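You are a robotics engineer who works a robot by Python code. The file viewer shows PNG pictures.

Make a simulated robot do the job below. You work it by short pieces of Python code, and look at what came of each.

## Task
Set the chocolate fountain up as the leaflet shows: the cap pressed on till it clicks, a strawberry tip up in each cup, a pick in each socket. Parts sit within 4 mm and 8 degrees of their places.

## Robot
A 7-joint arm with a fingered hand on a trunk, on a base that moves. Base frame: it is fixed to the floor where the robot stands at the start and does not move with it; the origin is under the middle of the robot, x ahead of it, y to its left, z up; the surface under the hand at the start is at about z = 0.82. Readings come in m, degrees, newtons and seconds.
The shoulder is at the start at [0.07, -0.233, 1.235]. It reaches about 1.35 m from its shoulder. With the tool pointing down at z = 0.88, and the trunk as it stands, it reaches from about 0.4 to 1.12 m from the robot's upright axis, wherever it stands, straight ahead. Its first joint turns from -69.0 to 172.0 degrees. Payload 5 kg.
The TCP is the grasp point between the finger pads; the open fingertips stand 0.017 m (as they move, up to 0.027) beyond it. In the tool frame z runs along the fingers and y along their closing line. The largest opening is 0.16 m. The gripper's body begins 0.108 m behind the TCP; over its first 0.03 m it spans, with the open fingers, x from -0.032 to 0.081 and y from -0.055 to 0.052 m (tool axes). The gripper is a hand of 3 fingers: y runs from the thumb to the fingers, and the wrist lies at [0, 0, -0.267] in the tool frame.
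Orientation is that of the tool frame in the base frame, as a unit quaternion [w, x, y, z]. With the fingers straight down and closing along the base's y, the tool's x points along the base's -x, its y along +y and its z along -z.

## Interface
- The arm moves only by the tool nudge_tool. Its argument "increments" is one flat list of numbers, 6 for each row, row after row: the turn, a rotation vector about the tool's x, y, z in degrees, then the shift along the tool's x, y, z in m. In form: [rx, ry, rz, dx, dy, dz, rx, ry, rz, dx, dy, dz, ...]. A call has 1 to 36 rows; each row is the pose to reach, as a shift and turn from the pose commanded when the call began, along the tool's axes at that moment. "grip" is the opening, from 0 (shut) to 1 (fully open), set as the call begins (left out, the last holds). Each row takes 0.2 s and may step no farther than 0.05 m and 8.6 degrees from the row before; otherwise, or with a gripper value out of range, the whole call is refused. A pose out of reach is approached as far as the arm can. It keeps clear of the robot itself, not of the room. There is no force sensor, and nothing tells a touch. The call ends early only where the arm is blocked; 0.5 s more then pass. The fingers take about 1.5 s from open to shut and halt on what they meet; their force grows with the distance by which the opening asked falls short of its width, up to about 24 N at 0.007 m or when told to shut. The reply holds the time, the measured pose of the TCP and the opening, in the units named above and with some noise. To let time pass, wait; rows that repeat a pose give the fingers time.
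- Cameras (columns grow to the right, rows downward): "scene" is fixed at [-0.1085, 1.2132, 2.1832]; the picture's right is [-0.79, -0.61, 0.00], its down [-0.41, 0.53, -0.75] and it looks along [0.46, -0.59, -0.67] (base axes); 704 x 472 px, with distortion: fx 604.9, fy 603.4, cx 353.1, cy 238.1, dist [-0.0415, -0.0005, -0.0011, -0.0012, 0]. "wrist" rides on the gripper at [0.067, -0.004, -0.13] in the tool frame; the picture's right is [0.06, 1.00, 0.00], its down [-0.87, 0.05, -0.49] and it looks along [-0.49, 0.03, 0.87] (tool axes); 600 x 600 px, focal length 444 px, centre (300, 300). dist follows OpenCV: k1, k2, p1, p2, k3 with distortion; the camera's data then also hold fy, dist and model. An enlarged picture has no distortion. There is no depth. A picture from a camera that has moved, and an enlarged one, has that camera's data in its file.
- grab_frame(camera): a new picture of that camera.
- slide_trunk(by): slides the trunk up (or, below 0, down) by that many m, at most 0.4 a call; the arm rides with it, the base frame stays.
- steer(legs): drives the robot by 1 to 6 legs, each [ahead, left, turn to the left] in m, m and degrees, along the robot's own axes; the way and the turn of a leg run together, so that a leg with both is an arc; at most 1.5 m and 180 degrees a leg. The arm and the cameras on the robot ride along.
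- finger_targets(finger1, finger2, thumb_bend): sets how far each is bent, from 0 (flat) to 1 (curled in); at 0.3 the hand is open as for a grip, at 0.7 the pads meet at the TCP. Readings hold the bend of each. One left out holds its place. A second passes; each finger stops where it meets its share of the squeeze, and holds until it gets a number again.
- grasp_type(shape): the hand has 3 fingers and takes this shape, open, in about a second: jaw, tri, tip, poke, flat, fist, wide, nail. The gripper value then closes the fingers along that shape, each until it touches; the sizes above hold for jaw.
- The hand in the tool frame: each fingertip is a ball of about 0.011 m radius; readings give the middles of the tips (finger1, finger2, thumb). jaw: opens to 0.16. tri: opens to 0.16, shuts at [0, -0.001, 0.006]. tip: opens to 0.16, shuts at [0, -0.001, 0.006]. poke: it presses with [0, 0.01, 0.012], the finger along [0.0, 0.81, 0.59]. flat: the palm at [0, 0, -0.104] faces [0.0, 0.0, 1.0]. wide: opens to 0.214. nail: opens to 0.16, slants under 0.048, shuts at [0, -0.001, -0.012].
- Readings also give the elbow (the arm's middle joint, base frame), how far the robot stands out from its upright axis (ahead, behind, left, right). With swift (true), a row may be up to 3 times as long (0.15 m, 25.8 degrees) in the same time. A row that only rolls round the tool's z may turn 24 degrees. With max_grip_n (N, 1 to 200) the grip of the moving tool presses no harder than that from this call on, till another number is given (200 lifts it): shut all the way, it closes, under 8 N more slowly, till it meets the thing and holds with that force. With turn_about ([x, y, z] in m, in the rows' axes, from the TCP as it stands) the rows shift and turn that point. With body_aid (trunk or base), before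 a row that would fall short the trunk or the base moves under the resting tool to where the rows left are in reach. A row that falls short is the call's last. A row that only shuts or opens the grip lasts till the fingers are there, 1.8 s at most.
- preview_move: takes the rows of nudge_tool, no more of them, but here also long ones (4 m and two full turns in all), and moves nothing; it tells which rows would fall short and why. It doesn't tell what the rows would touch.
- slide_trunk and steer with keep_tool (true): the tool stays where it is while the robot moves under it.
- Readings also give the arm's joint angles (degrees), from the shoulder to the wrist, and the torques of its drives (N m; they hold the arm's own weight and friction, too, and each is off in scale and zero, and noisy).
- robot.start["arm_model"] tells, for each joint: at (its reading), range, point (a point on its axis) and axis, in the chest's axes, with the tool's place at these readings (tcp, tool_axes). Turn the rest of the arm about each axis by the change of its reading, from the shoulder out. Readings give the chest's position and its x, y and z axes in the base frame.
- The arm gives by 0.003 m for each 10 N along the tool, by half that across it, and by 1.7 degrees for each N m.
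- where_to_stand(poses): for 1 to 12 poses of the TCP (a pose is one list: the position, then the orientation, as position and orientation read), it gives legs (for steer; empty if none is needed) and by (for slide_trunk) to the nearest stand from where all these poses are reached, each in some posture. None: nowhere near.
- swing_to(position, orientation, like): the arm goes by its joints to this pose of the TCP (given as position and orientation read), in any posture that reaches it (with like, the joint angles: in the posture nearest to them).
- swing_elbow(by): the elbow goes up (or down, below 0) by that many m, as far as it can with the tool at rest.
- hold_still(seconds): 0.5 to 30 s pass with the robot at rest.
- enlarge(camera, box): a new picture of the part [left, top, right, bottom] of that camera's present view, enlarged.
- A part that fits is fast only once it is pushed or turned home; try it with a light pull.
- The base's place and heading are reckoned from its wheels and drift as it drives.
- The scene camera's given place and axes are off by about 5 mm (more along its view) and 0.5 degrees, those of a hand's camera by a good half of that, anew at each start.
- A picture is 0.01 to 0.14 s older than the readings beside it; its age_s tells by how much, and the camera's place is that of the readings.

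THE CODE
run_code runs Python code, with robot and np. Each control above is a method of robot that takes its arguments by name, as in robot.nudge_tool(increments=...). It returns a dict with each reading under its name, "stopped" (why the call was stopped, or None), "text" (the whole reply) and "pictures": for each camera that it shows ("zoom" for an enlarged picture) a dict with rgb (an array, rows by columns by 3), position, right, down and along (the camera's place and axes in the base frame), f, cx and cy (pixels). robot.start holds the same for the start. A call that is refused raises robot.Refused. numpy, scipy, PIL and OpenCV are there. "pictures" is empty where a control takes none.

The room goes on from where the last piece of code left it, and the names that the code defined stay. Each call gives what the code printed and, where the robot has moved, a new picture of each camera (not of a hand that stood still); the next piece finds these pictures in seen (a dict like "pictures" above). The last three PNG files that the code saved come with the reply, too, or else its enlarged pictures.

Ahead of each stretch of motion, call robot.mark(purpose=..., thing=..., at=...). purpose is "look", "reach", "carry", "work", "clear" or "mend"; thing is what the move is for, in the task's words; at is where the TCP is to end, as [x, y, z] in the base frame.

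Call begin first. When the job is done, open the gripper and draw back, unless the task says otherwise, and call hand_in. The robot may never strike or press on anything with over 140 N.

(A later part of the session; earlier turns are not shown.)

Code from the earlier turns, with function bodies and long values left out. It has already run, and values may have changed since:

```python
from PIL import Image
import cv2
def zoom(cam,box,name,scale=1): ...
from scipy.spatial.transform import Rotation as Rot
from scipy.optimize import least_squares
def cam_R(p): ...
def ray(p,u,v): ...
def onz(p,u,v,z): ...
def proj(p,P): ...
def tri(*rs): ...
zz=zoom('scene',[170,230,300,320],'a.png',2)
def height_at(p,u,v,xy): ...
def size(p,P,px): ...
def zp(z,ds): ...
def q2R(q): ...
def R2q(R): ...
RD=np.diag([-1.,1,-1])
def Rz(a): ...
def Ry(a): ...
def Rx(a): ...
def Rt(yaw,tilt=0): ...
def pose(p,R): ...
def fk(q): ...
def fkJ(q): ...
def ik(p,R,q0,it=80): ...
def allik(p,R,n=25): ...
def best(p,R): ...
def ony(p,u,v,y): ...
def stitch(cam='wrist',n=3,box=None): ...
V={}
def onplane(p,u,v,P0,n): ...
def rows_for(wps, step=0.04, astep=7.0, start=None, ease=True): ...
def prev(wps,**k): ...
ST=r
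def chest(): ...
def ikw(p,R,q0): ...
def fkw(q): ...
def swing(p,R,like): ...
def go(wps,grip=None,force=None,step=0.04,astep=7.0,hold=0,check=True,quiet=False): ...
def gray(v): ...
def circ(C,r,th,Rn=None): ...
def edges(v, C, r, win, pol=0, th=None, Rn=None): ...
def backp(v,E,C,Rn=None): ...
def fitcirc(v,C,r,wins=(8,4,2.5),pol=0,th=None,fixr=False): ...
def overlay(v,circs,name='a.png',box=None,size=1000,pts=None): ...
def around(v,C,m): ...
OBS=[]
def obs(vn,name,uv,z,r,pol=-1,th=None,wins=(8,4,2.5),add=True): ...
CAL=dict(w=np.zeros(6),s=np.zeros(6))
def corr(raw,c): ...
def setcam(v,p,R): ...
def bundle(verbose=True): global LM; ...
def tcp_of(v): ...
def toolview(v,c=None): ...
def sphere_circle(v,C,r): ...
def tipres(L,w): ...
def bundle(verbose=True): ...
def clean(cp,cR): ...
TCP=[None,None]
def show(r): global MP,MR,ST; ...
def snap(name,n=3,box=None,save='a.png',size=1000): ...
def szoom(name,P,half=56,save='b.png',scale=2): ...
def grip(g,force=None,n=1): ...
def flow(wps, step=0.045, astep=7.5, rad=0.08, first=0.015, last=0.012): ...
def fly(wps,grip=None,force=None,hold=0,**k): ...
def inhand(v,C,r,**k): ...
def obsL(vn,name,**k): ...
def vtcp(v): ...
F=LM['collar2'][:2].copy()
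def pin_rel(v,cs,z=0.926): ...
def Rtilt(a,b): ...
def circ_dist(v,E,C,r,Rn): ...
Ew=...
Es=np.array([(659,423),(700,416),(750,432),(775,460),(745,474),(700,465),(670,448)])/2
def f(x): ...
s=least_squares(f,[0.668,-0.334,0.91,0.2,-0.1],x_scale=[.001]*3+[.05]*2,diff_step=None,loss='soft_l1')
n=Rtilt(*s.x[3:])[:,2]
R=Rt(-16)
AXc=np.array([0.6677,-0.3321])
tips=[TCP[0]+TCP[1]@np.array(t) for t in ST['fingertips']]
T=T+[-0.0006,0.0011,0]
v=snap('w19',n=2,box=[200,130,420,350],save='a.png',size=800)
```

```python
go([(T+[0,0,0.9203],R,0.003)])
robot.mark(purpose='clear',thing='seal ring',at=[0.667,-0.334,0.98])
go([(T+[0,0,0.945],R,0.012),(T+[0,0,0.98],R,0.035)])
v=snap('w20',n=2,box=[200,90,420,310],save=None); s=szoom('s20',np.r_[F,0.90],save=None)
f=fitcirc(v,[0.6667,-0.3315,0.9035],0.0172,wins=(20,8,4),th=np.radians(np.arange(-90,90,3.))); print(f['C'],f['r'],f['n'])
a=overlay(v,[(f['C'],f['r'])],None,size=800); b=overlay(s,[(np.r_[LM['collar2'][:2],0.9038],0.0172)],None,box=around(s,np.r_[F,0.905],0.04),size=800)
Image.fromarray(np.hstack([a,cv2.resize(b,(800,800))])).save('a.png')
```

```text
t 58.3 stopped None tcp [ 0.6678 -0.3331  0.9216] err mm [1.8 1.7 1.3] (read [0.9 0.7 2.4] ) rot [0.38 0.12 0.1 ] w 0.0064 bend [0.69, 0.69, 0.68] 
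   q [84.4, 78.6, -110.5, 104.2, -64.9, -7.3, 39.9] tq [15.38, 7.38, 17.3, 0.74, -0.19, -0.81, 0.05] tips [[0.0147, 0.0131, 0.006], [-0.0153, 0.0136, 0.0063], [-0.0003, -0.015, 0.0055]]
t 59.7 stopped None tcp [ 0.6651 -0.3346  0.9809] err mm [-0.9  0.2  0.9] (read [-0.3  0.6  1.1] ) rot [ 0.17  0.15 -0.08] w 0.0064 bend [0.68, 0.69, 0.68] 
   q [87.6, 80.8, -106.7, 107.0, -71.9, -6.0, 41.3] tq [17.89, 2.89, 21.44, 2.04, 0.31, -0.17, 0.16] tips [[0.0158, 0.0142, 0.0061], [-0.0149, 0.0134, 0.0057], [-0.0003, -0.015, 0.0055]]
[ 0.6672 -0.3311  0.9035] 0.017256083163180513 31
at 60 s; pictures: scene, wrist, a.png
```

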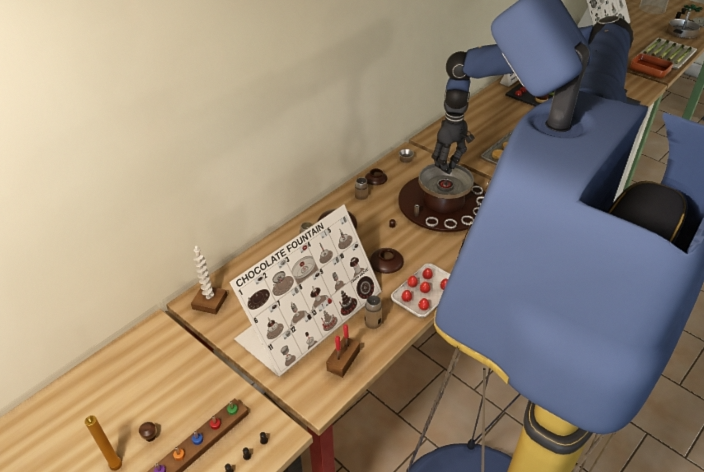

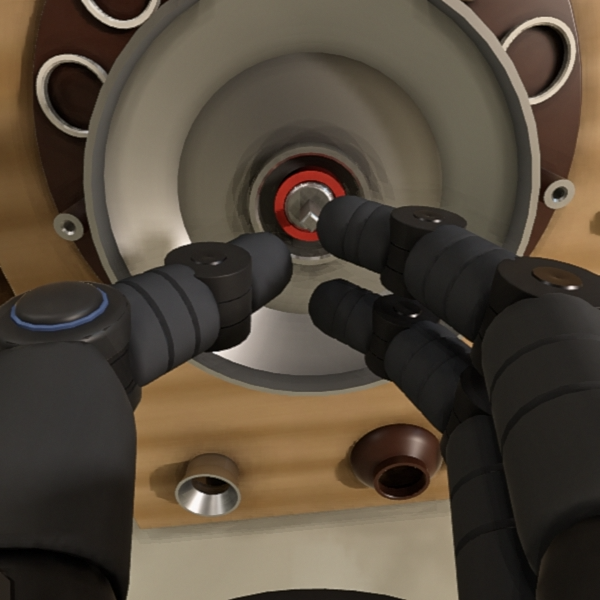

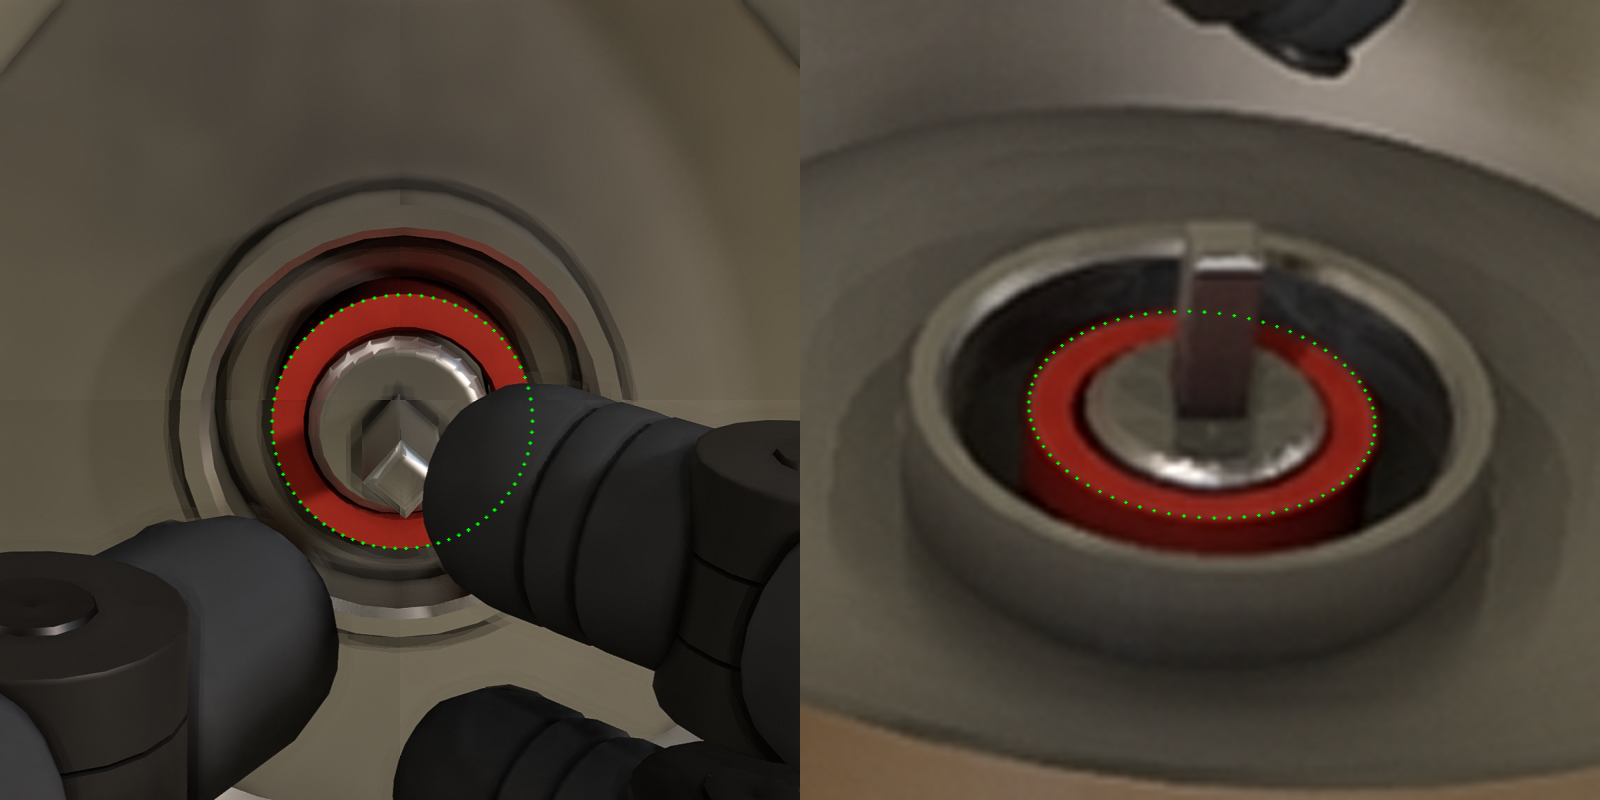

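```python
V['sZ']=zz; zz['raw']=(np.array(zz['position']),cam_R(zz)); setcam(zz,*corr(zz['raw'],CAL['s']))
A=onz(zz,510/2,885/2,0.8195); hb=height_at(zz,497/2,827/2,A[:2])[2]; B=onz(zz,428/2,712/2,hb); print(hb,B,height_at(zz,150,87.5,B[:2]),height_at(zz,307/2,208/2,B[:2]))
s=szoom('s21',np.r_[B[:2],0.95],half=56,save='a.png')
overlay(V['w3'],[(B,0.009)],'b.png',box=[1300,720,1700,1120],size=900)
prev([([0.75,-0.1,1.12],Rt(5)),([0.9,0.25,1.15],Rt(20)),([B[0],B[1],1.13],Rt(30)),([B[0],B[1],1.0],Rt(30))]);
```

```text
0.8440573853203766 [0.9787 0.5083 0.8441] [0.978  0.5072 1.0524] [0.9782 0.5074 1.0406]
29 every row is in reach
fingertips at the last pose, as now bent (base frame): [[0.959, 0.513, 0.994], [0.985, 0.527, 0.994], [0.986, 0.496, 0.995]]
at 60 s; pictures: scene, wrist, a.png, b.png
```

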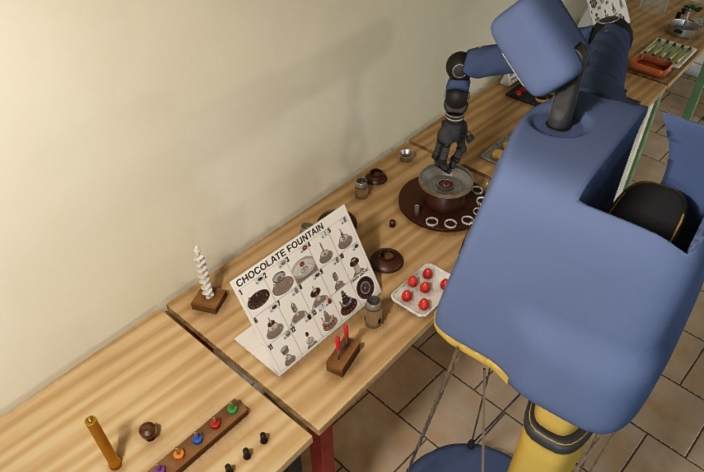

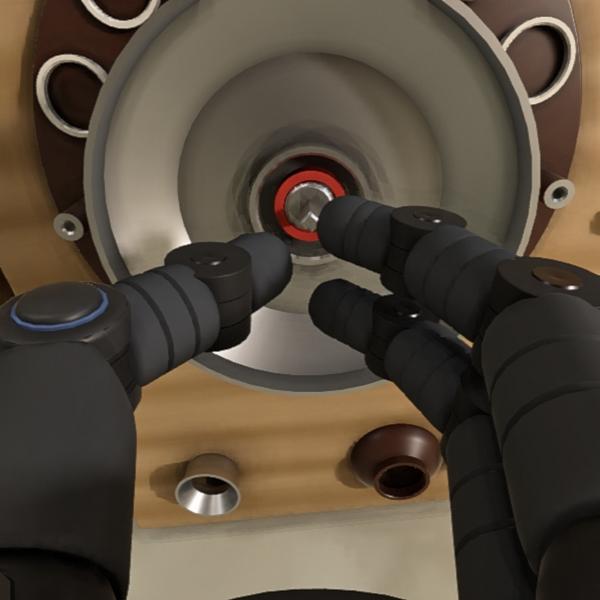

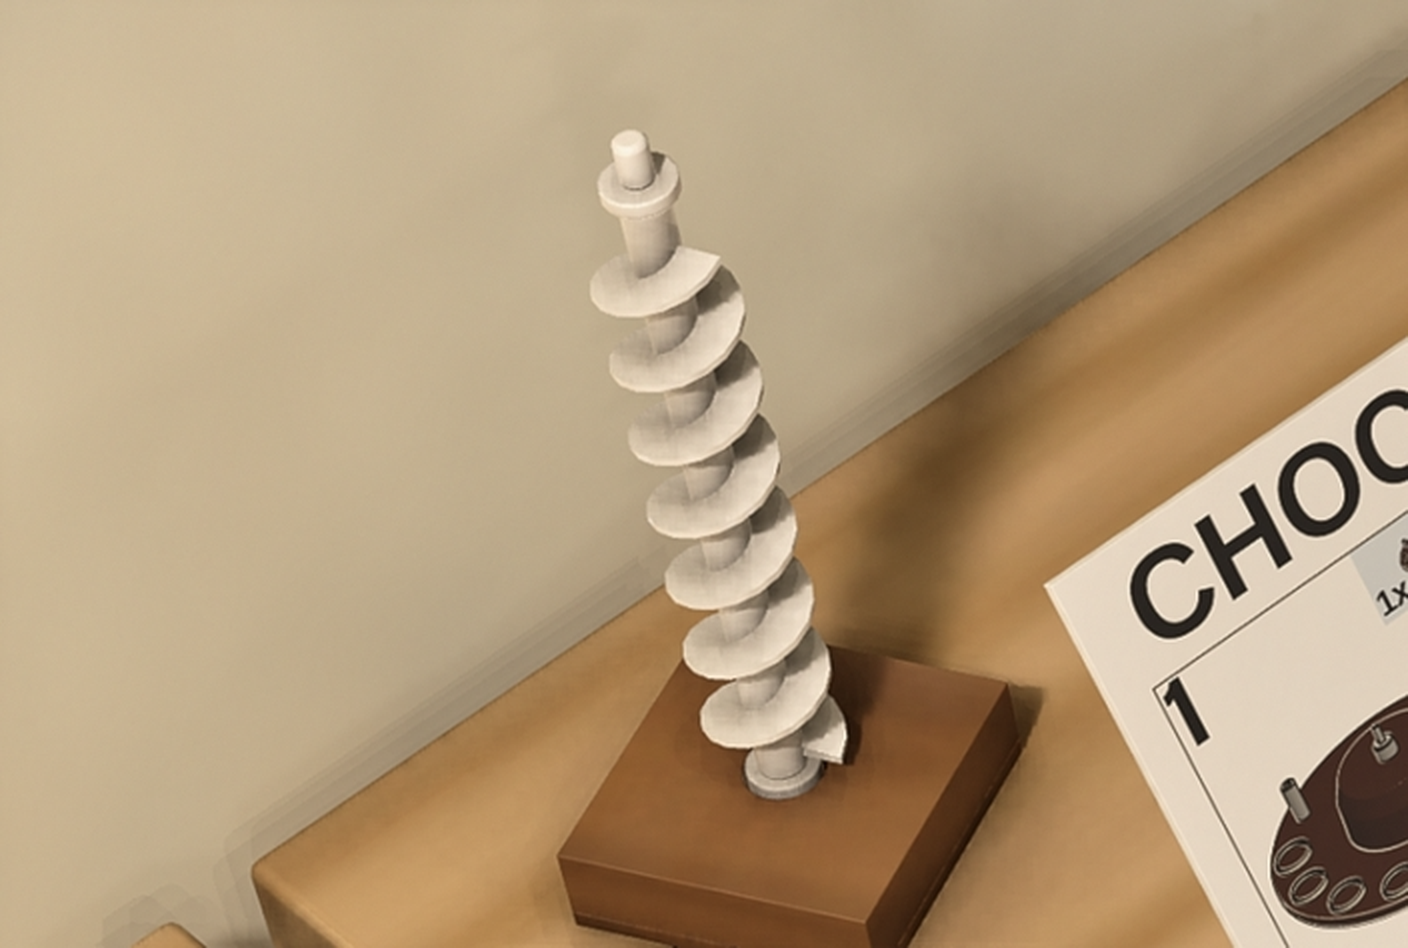

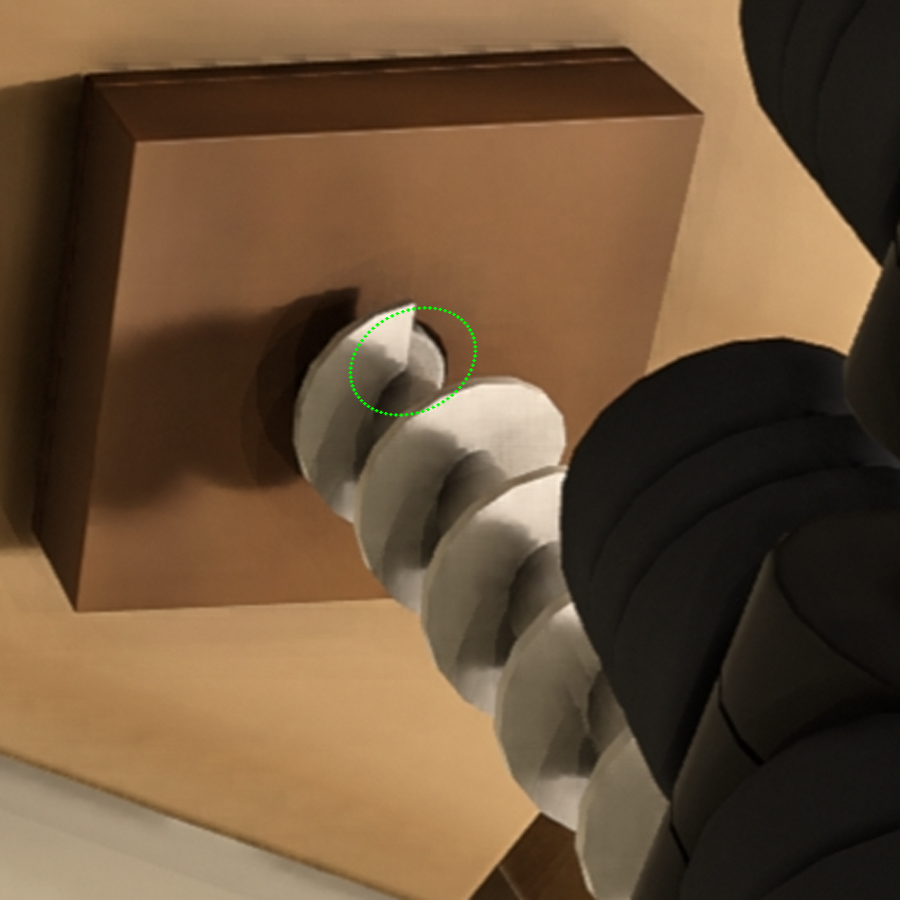

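```python
robot.mark(purpose='reach',thing='auger',at=[0.978,0.505,1.04])
R=Rt(20)
fly([([0.72,-0.2,1.14],Rt(-5)),([0.90,0.22,1.16],Rt(15)),([0.976,0.502,1.15],R),([0.977,0.504,1.115],R)],grip=0.38,hold=1)
v=snap('w22',n=2,box=[160,60,460,360],save='a.png',size=1200)
```

```text
t 65.6 stopped None tcp [0.9766 0.5042 1.1141] err mm [-0.4  0.2 -0.9] (read [ 0.4  0.1 -0.6] ) rot [ 0.06  0.22 -0.18] w 0.0604 bend [0.55, 0.55, 0.55] 
   q [100.8, -7.8, -115.0, 60.6, -71.6, 21.9, 49.6] tq [51.65, 6.07, 18.16, -5.1, 0.48, -0.31, 0.22] tips [[0.0146, 0.0407, 0.0058], [-0.0151, 0.0406, 0.0065], [0.0, -0.0425, 0.0054]]
at 66 s; pictures: scene, wrist, a.png
```

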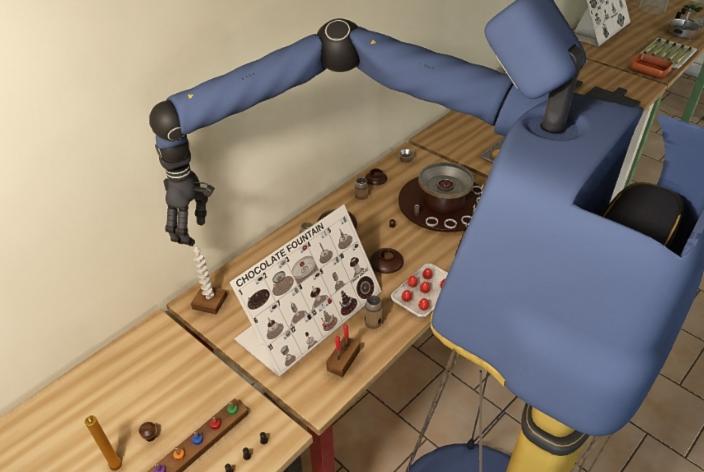

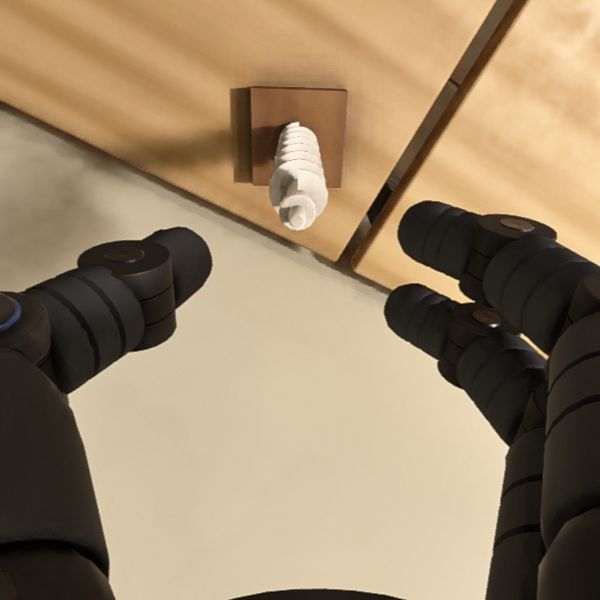

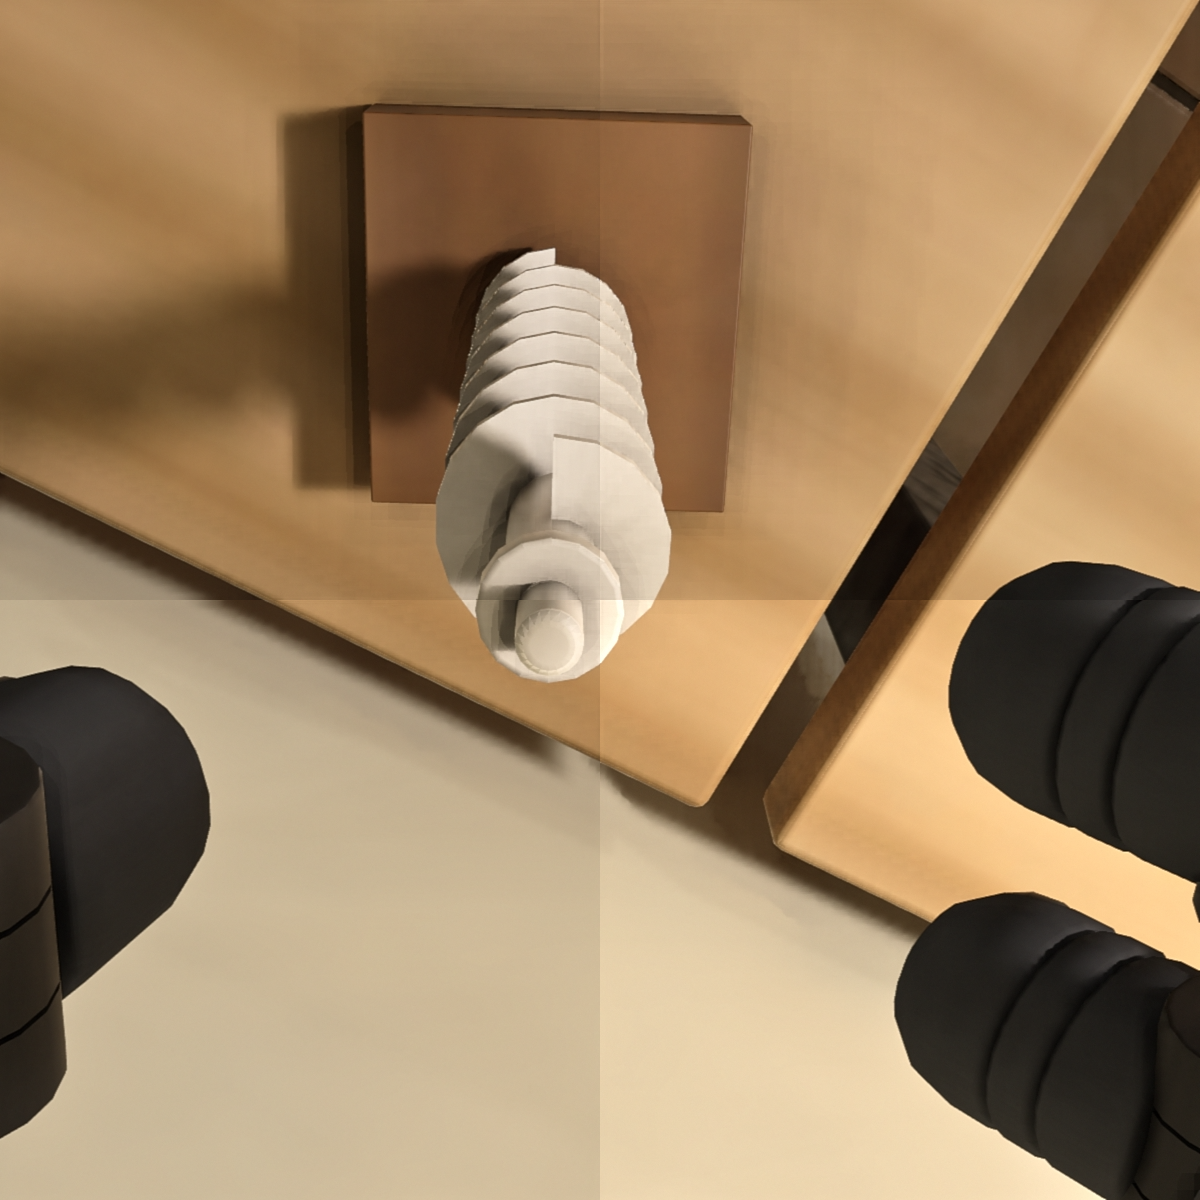

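```python
obs('w22','augcol',(550,610),1.0405,0.0092,pol=0,wins=(5,3))
obs('s21','augcol',(640/2,179/2),1.0405,0.0092,pol=0,wins=(2,1.5))
OBS[-1]['nor']=True
bundle()
L=LM['augcol']; v=V['w22']
cs=[(364,111),(751,125),(724,512),(372,500)]; Q=np.array([onz(v,*c,0.8445) for c in cs]); E=np.roll(Q,-1,0)-Q; print(Q.mean(0),np.linalg.norm(E,axis=1),np.degrees(np.arctan2(E[:,1],E[:,0]))%90)
print('top',tri(ray(v,548,643),ray(V['s21'],630/2,141/2)))
e1=tri(ray(v,554,437),ray(V['s21'],720/2,257/2)); e0=tri(ray(v,555,249),ray(V['s21'],843/2,760/2)); print(e1,e0)
for e in (e1,e0): d=e[0][:2]-L[:2]; print(np.linalg.norm(d),np.degrees(np.arctan2(d[1],d[0])))
overlay(V['s21'],[(L[:3],L[3]),(L[:3]-[0,0,0.004],L[3])],'a.png',box=around(V['s21'],L[:3],0.03),size=700);
```

```text
w22 augcol [0.9801 0.5032 1.0405] 0.00879 70 0.41
s21 augcol [0.9785 0.5071 1.0405] 0.00916 64 0.39
cost 20.2 wrist deg [-0.19  0.01 -0.06] +- [0.08 0.08 0.06] mm [-1.2  1.5 -0.6] +- [0.4 0.4 0.6]
scene [-0.14 -0.1   0.59] [8.1 6.1 2.2]
   augcol [0.982  0.5042 1.0362 0.009 ] [0.7 0.5 1.4 0.1]
   bigneck [ 0.9002 -0.0103  0.8566  0.0248] [20.5  7.4 45.   2.5]
   boss [ 0.6685 -0.3321  0.9026  0.0121] [0.6 0.5 1.6 0.1]
   collar [0.9259 0.3021 0.8363 0.0289] [0.5 0.4 0.9 0.1]
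   collar2 [ 0.6685 -0.332   0.906   0.029 ] [0.6 0.5 0.9 0.1]
   crown [ 0.9289 -0.4799  0.8485  0.0296] [1.1 0.8 1.1 0.1]
   floor [0.9259 0.3021 0.8248 0.0651] [0.5 0.4 0.9 0.2]
   floor2 [ 0.6685 -0.332   0.894   0.0655] [0.6 0.5 1.1 0.2]
   hole [0.9259 0.3021 0.8245 0.0126] [0.5 0.4 1.  0.1]
   midneck [0.6587 0.0385 0.8504 0.025 ] [0.5 0.5 0.9 0.1]
   ring [ 0.4482 -0.15    0.8291  0.0172] [0.6 0.5 1.3 0.1]
   sockL [ 0.7003 -0.1993  0.8734  0.0081] [0.6 0.5 0.8 0.1]
   sockR [ 0.6595 -0.4683  0.8734  0.0081] [0.7 0.7 0.8 0.1]
   tubeA [ 0.9289 -0.1879  0.8881  0.0197] [0.7 0.5 0.7 0.1]
   tubeB [0.9243 0.1174 0.888  0.0197] [0.5 0.5 0.7 0.1]
[0.9811 0.5041 0.8445] [0.0791 0.0797 0.0797 0.0795] [21.5794 22.0882 21.4622 21.661 ]
top (array([0.9821, 0.504 , 1.0479]), [0.00012554966386371964, 0.000125549663863686])
(array([0.9669, 0.4982, 1.0168]), [0.00025292374734216087, 0.00025292374734208134]) (array([0.9666, 0.4982, 0.8516]), [7.4263523099352e-06, 7.426352310171964e-06])
0.01624961814421067 -158.69711920007708
0.01658574116568854 -159.1131559833719
at 66 s; pictures: a.png
```

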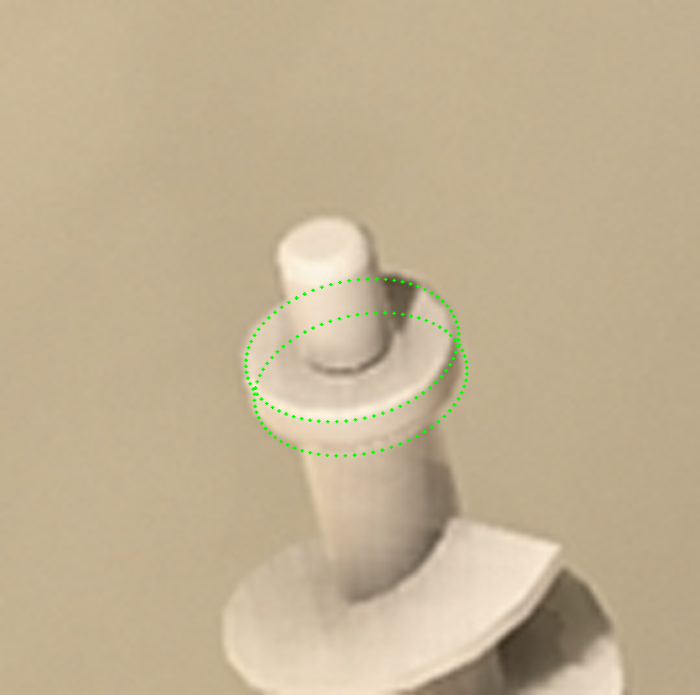

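```python
def reloff(v):
    tp,tR=vtcp(v); return tp-v['cmd'][0]
off=reloff(V['w22']); print(off)
L=LM['augcol']; T=np.r_[L[:2],L[2]-0.0015+0.0055]-R@[0,0.0035,0]-off
go([(T+[0,0,0.02],R,0.03),(T,R,0.012)],grip=0.2,hold=1)
v=snap('w23',n=2,box=[200,100,420,320],save=None)
f=inhand(v,[0,0.0035,0.004],0.009,wins=(25,8,4)); print(f['C'],f['r'],f['n'])
tv=toolview(v); overlay(tv,[(f['C'],f['r'])],'a.png',size=900);
```

```text
[-0.0002  0.0004 -0.0008]
t 67.1 stopped None tcp [0.9833 0.5006 1.0415] err mm [-0.1  0.2  0.5] (read [ 1.   1.2 -0.2] ) rot [-0.02  0.09 -0.26] w 0.0326 bend [0.62, 0.62, 0.62] 
   q [95.9, -8.7, -117.8, 57.5, -68.2, 19.8, 48.7] tq [52.82, 4.44, 17.57, -4.8, 0.43, -0.3, 0.23] tips [[0.0153, 0.0268, 0.0062], [-0.0152, 0.026, 0.0062], [-0.0002, -0.0262, 0.0041]]
[-0.0006  0.0036  0.004 ] 0.008973720446439843 58
at 67 s; pictures: scene, wrist, a.png
```

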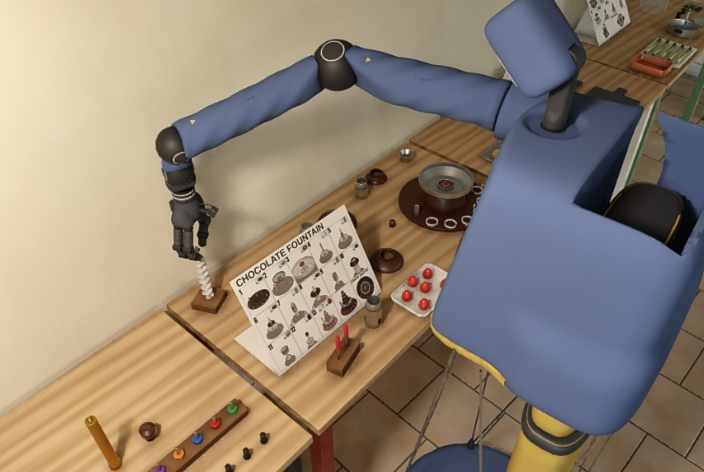

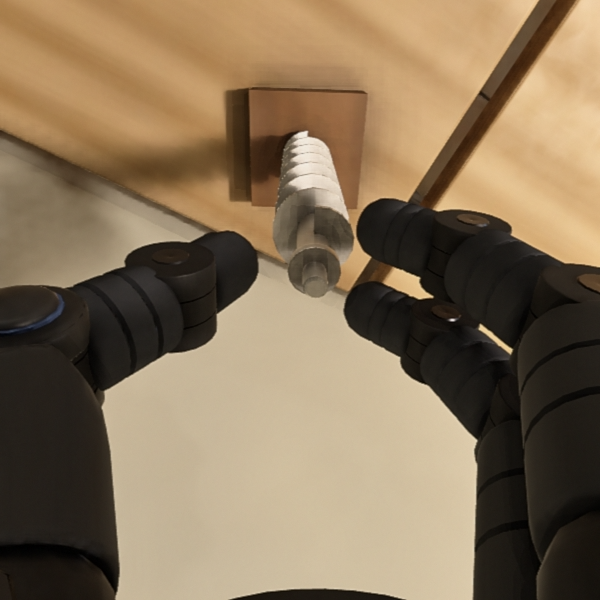

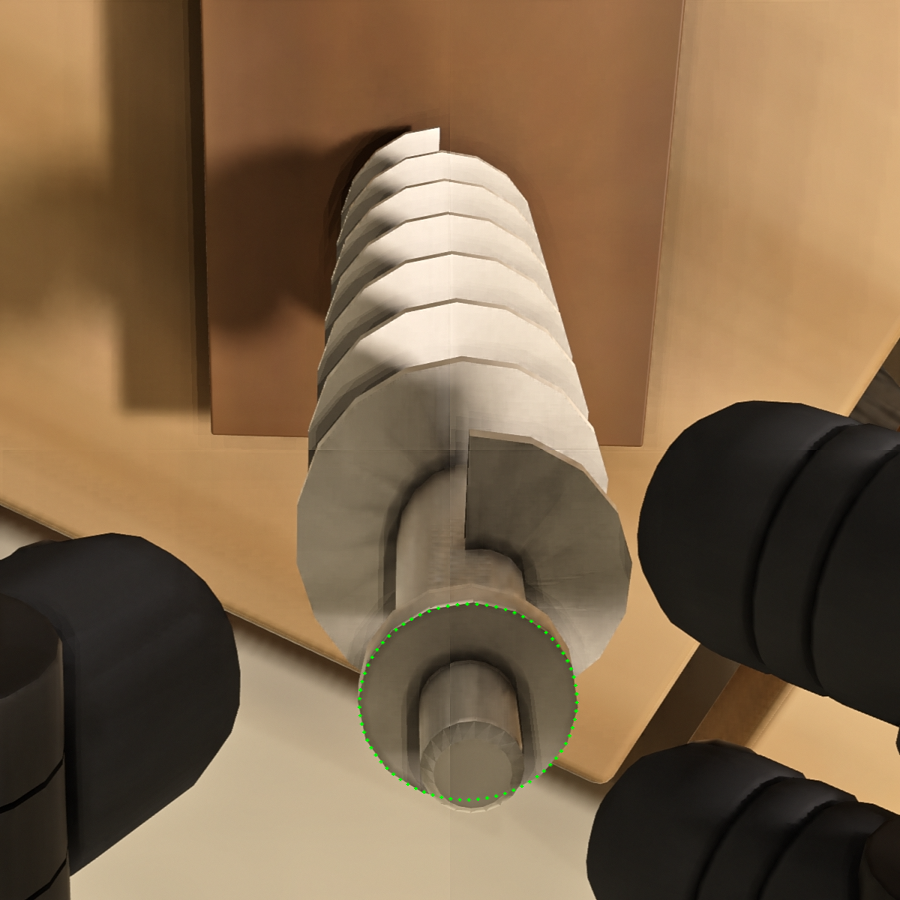

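```python
T=T+R@[-0.0005,0,0]
go([(T,R)],grip=0.0,force=12,hold=6)
v=snap('w24',n=2,box=[200,100,420,320],save='a.png',size=900)
```

```text
t 69.7 stopped None tcp [0.9833 0.5011 1.0411] err mm [-0.6  0.5  0.1] (read [-0.1 -0.4 -0.5] ) rot [ 0.01  0.19 -0.02] w 0.0051 bend [0.68, 0.7, 0.68] 
   q [95.8, -8.8, -117.8, 57.3, -68.2, 19.9, 48.6] tq [52.63, 3.91, 17.55, -5.3, 0.28, -0.27, 0.17] tips [[0.0152, 0.0152, 0.006], [-0.0144, 0.0104, 0.005], [0.0004, -0.014, 0.0035]]
at 70 s; pictures: scene, wrist, a.png
```

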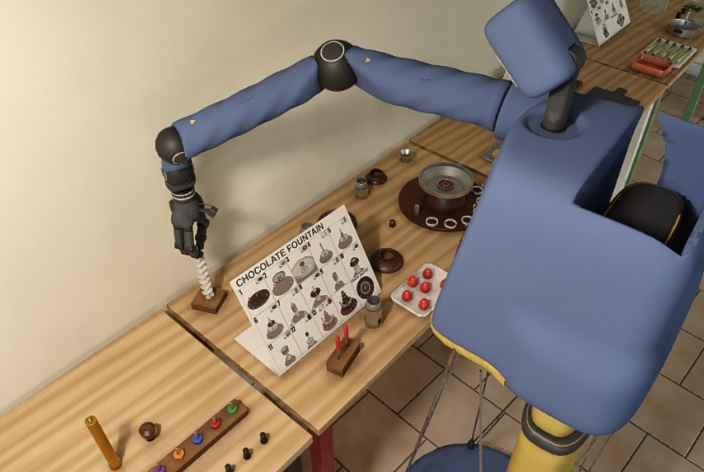

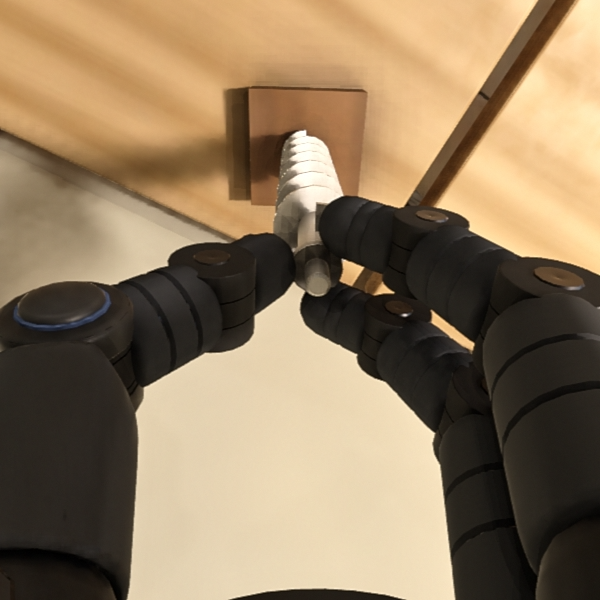

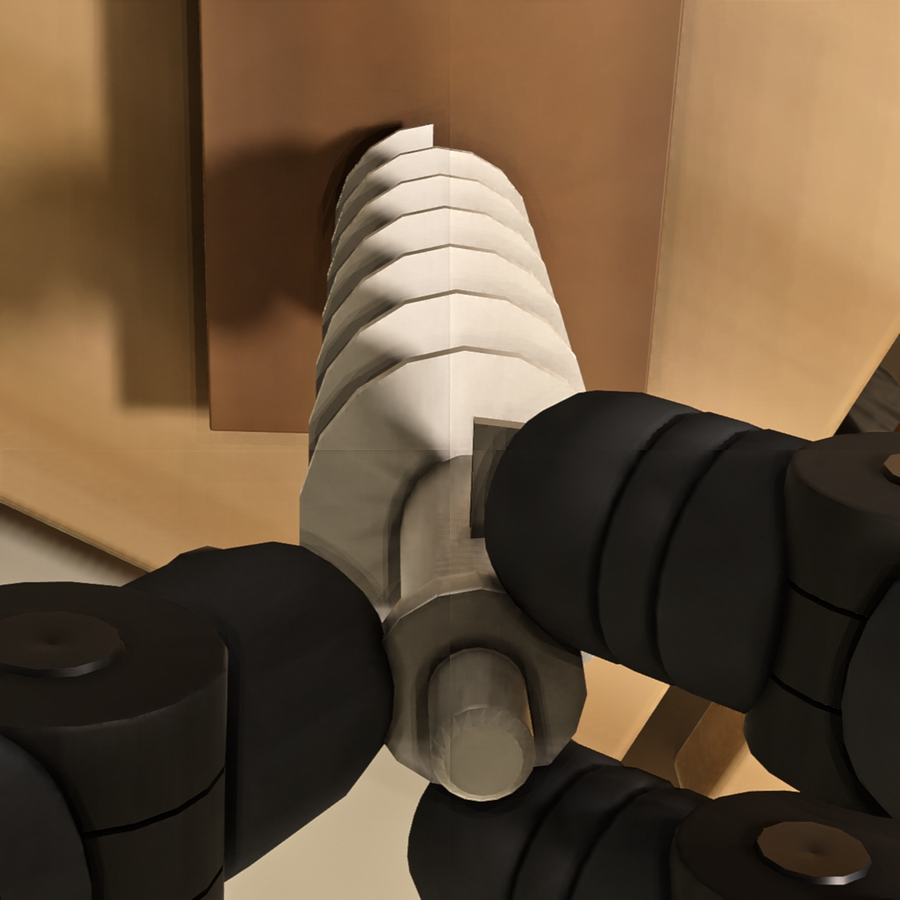

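```python
robot.mark(purpose='carry',thing='auger',at=[0.668,-0.335,1.125])
go([(T+[0,0,0.024],R,0.006),(T+[0,0,0.06],R,0.018)],hold=1)
v=snap('w25',n=2,box=[200,100,420,320],save='a.png',size=900); s=szoom('s25',np.r_[T[:2],0.97],half=64)
```

```text
t 71.5 stopped None tcp [0.9838 0.5008 1.1009] err mm [-0.1  0.2 -0.1] (read [-0.2  0.1 -0. ] ) rot [ 0.01  0.14 -0.19] w 0.0057 bend [0.68, 0.7, 0.68] 
   q [100.1, -8.1, -116.5, 59.4, -70.4, 22.4, 49.1] tq [52.32, 5.07, 17.5, -5.79, 0.3, -0.16, 0.15] tips [[0.0152, 0.0152, 0.006], [-0.0144, 0.0104, 0.005], [0.0, -0.0131, 0.0042]]
at 71 s; pictures: scene, wrist, a.png, b.png
```

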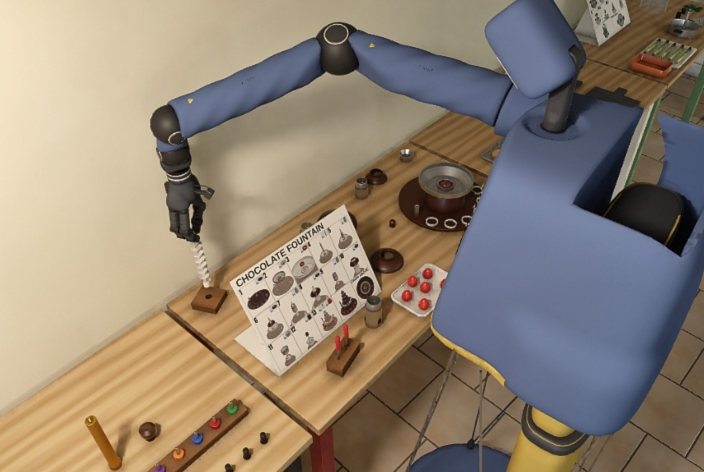

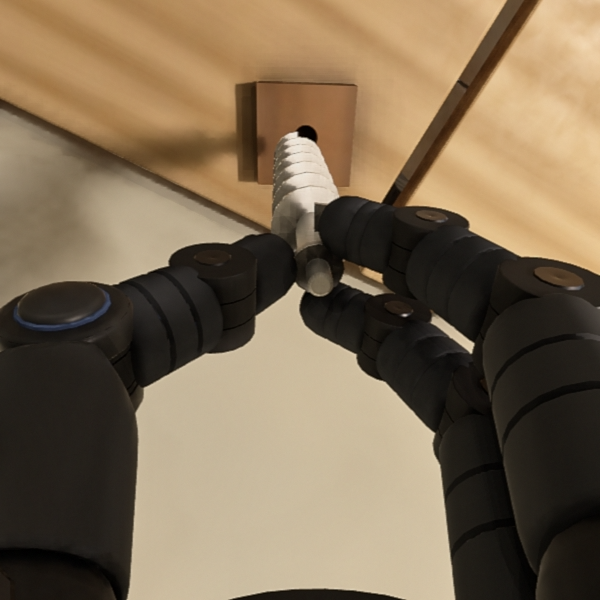

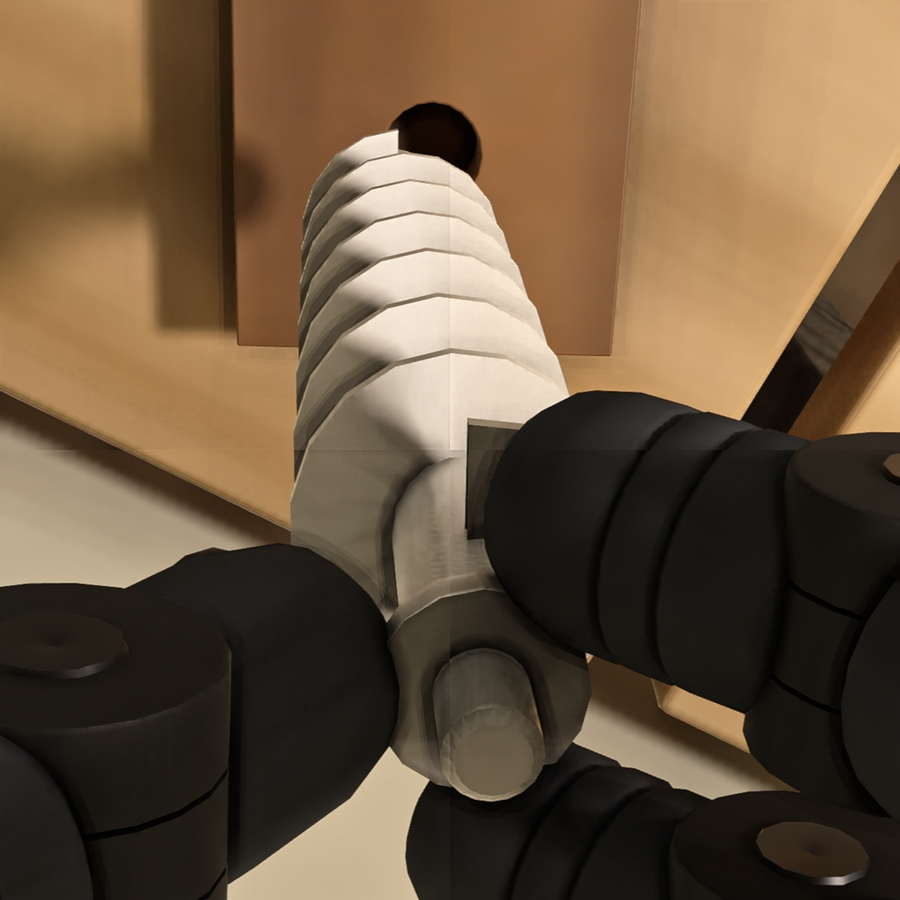

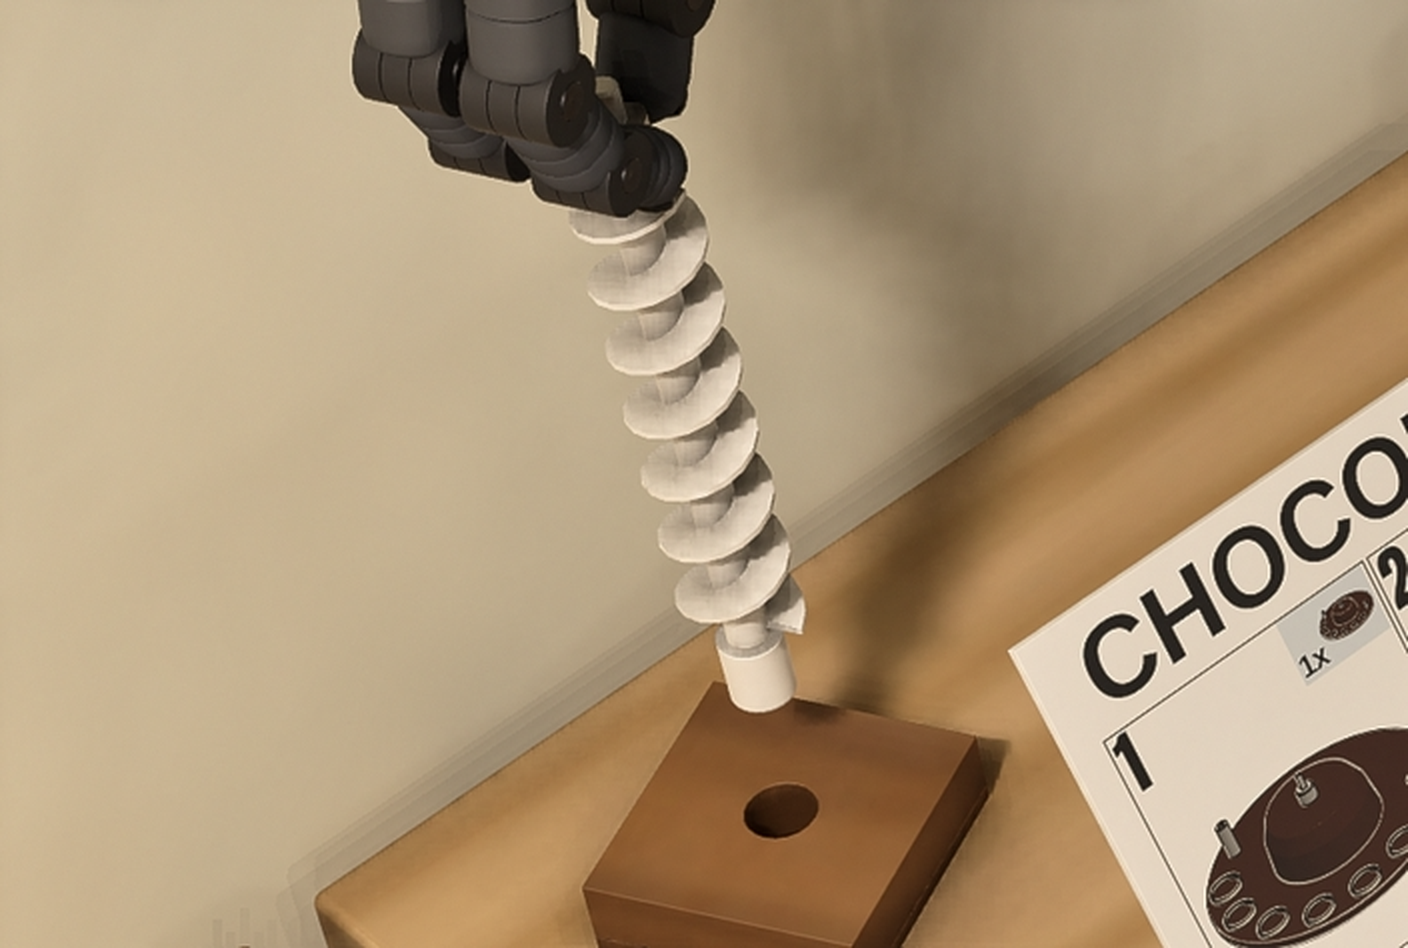

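```python
AUG=np.array([[0,0,0.0118]]+[[0.0163,0,-0.0194-0.0236*k] for k in range(8)])
def augfit(v,uv,model=None,x0=None,extra=None):
    tv=toolview(v); M=AUG if model is None else model; uv=np.array(uv,float)
    R0=np.diag([1.,-1,-1])
    def f(x):
        P=x[:3]+M@(Rot.from_rotvec(x[3:]).as_matrix()@R0).T
        r=list((proj(tv,P)-uv).ravel()/1.5)+[(x[2]-0.004)/0.001]
        if extra is not None: r+=list(extra(x[:3],Rot.from_rotvec(x[3:]).as_matrix()@R0))
        return np.array(r)
    s=least_squares(f,[0,0.004,0.004,0,0,0],x_scale=[.001]*3+[.01]*3); Ra=Rot.from_rotvec(s.x[3:]).as_matrix()@R0
    return s.x[:3],Ra,s
uv23=np.array([(472,767),(469,432),(461,357),(457,299),(452,252),(448,213),(445,180),(441,152),(439,128)])*4/3
uv25=np.array([(492,757),(467,419),(450,349),(437,294),(425,249),(417,211),(409,180),(402,152),(398,130)])*4/3
for n,uv in (('w23',uv23),('w25',uv25)):
    p,Ra,s=augfit(V[n],uv); print(n,p,np.degrees(s.x[3:]),s.fun.round(1),'bottom',p+Ra@[0,0,-0.212])
Rv=vtcp(V['w23'])[1]; print('true vertical in tool',Rv.T@[0,0,-1], 'true azimuth dir',Rv.T@[np.cos(np.radians(201.5)),np.sin(np.radians(201.5)),0])
# hub length from the scene view
pw=TCP[0]+TCP[1]@p; Rw=TCP[1]@Ra
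overlay(V['s25'],[(pw+Rw@[0,0,-0.212],0.009),(pw+Rw@[0,0,-0.190],0.009)],'a.png',box=around(V['s25'],pw+Rw@[0,0,-0.19],0.04),size=800,pts=pw+AUG@Rw.T);
```

```text
w23 [0.0006 0.0034 0.0026] [ 0.0155 -0.2639 -2.0934] [ 0.  -0.6  0.1 -0.4  0.8  0.9 -0.7  0.6 -0.4  0.2 -0.3  0.  -0.5 -0.   0.7 -0.2  0.3 -0.5 -1.4] bottom [-0.0004  0.0034  0.2146]
w25 [0.0022 0.0042 0.0013] [ 2.3414 -0.8476 -3.4463] [-0.  -1.4 -0.   1.4 -0.   0.7 -0.4 -0.2  0.6 -0.5 -0.3  0.   0.1 -0.4  0.6  0.6 -0.7 -0.4 -2.7] bottom [-0.0012 -0.0043  0.2131]
true vertical in tool [-0.0016 -0.0002  1.    ] true azimuth dir [ 0.9995 -0.0307  0.0016]
at 71 s; pictures: a.png
```

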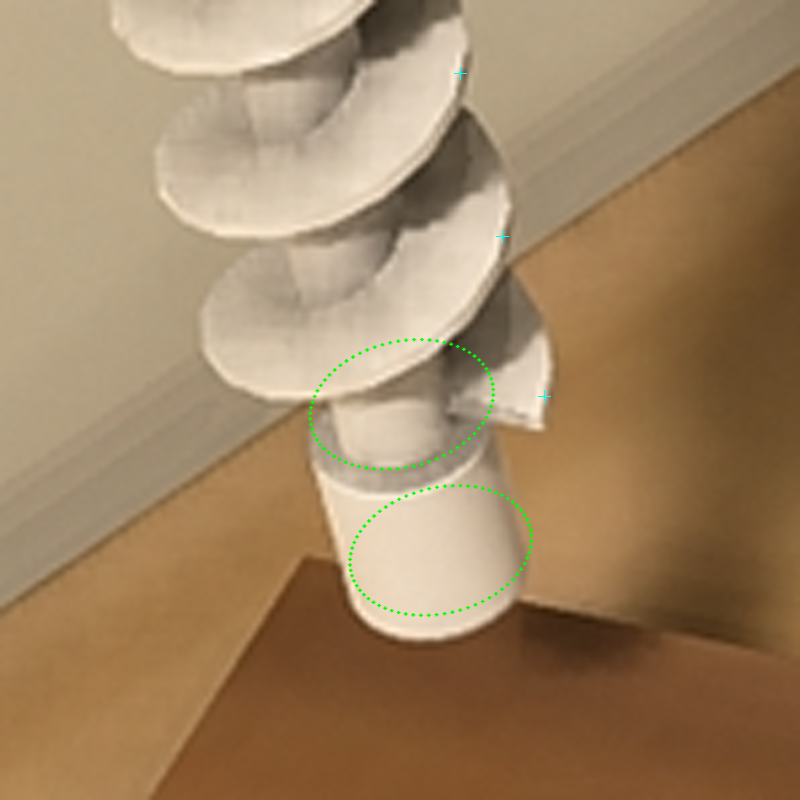

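```python
R0a=np.diag([1.,-1,-1])
Rtrue=Rv.T@Rz(201.5); ptrue=np.array([-0.0006,0.0036,0.004]); tv=toolview(V['w23'])
for k in range(len(AUG)):
    s=least_squares(lambda x:(proj(tv,ptrue+Rtrue@[x[0],x[1],AUG[k,2]])[0]-uv23[k]),AUG[k,:2],x_scale=.001); AUG[k,:2]=s.x
print(AUG)
def augfit(v,uv,extra=None,zs=0.0002,z0=0.0042):
    tv=toolview(v); uv=np.array(uv,float); ok=~np.isnan(uv[:,0])
    def f(x):
        Ra=Rot.from_rotvec(x[3:]).as_matrix()@R0a; P=x[:3]+AUG[ok]@Ra.T
        r=list((proj(tv,P)-uv[ok]).ravel()/1.5)+[(x[2]-z0)/zs]
        if extra is not None: r+=list(extra(x[:3],Ra))
        return np.array(r)
    s=least_squares(f,[0,0.004,0.004,0,0,0],x_scale=[.001]*3+[.01]*3); Ra=Rot.from_rotvec(s.x[3:]).as_matrix()@R0a
    print('aug',s.x[:3],np.degrees(s.x[3:]).round(2),'res',s.fun.round(1),'bottom',s.x[:3]+Ra@[0,0,-0.212]); return s.x[:3],Ra
pa,Ra=augfit(V['w25'],uv25)
def aug_pose(bottom,az=217.5):
    Rw=Rz(az); Rtool=Rw@Ra.T; return np.array(bottom)-Rtool@(pa+Ra@[0,0,-0.212]),Rtool
PIN=np.array([0.6680,-0.3322])
pt,Rp=aug_pose(np.r_[PIN,0.938]); print(pt,Rot.from_matrix(Rp@RD.T).as_rotvec(degrees=True))
wp=[([0.97,0.46,1.19],Rt(20)),([0.90,0.03,1.19],Rt(28)),(pt+[0,0,0.04],Rp),(pt,Rp)]
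w=flow(wp,step=0.036,first=0.012,last=0.01); print(len(w))
prev(w,astep=8.5);
```

```text
[[ 0.0005  0.0001  0.0118]
 [ 0.017   0.0002 -0.0194]
 [ 0.0171  0.0003 -0.043 ]
 [ 0.0171  0.0001 -0.0666]
 [ 0.017   0.0002 -0.0902]
 [ 0.0169  0.0002 -0.1138]
 [ 0.0169  0.0002 -0.1374]
 [ 0.0168  0.0004 -0.161 ]
 [ 0.0167  0.0003 -0.1846]]
aug [0.0005 0.0046 0.004 ] [ 2.37 -0.56 -3.2 ] res [-0.  -2.2 -0.1  2.6 -0.8  0.5  0.4 -0.2  1.1 -0.4  0.   0.1  0.6 -0.6 -0.   0.5 -1.1 -0.4 -0.9] bottom [-0.0018 -0.0041  0.2158]
[ 0.6711 -0.3358  1.1538] [ 2.0958  1.3076 34.2978]
29
29 every row is in reach
fingertips at the last pose, as now bent (base frame): [[0.65, -0.331, 1.149], [0.677, -0.319, 1.148], [0.678, -0.346, 1.149]]
at 71 s; pictures: scene, wrist
```

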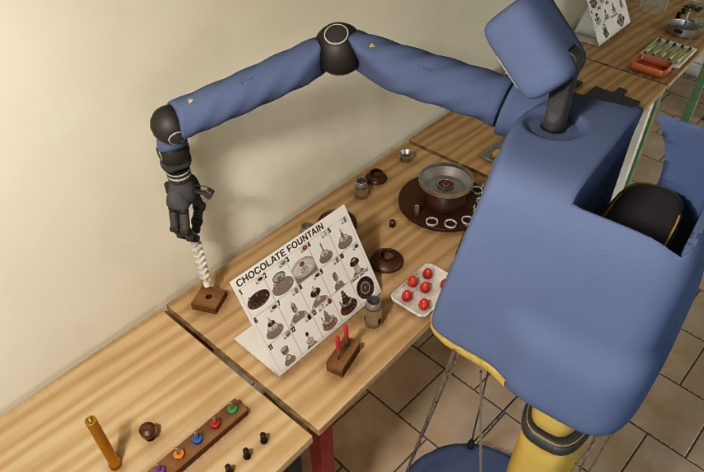

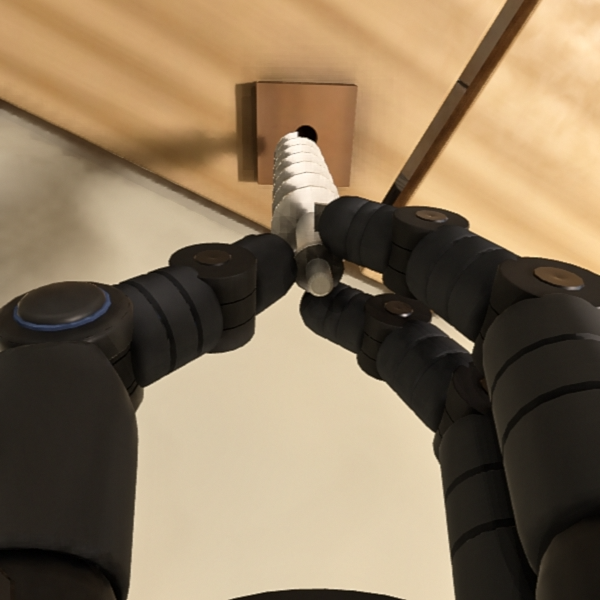

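```python
go(w,astep=8.5,hold=2)
v=snap('w26',n=2,box=[200,100,420,320],save='a.png',size=1200); s=szoom('s26',np.r_[PIN,0.96],half=56)
```

```text
t 78.8 stopped None tcp [ 0.6714 -0.3348  1.1517] err mm [ 0.3  1.  -2.1] (read [ 0.6 -0.4 -1.8] ) rot [-0.15 -0.   -0.25] w 0.0053 bend [0.69, 0.7, 0.68] 
   q [137.1, 78.4, -141.9, 110.3, -83.1, 7.8, -6.1] tq [18.83, -33.53, 22.98, -0.75, 0.22, -0.1, 0.21] tips [[0.0153, 0.0129, 0.0056], [-0.0144, 0.0104, 0.005], [0.0, -0.0131, 0.0042]]
at 79 s; pictures: scene, wrist, a.png, b.png
```

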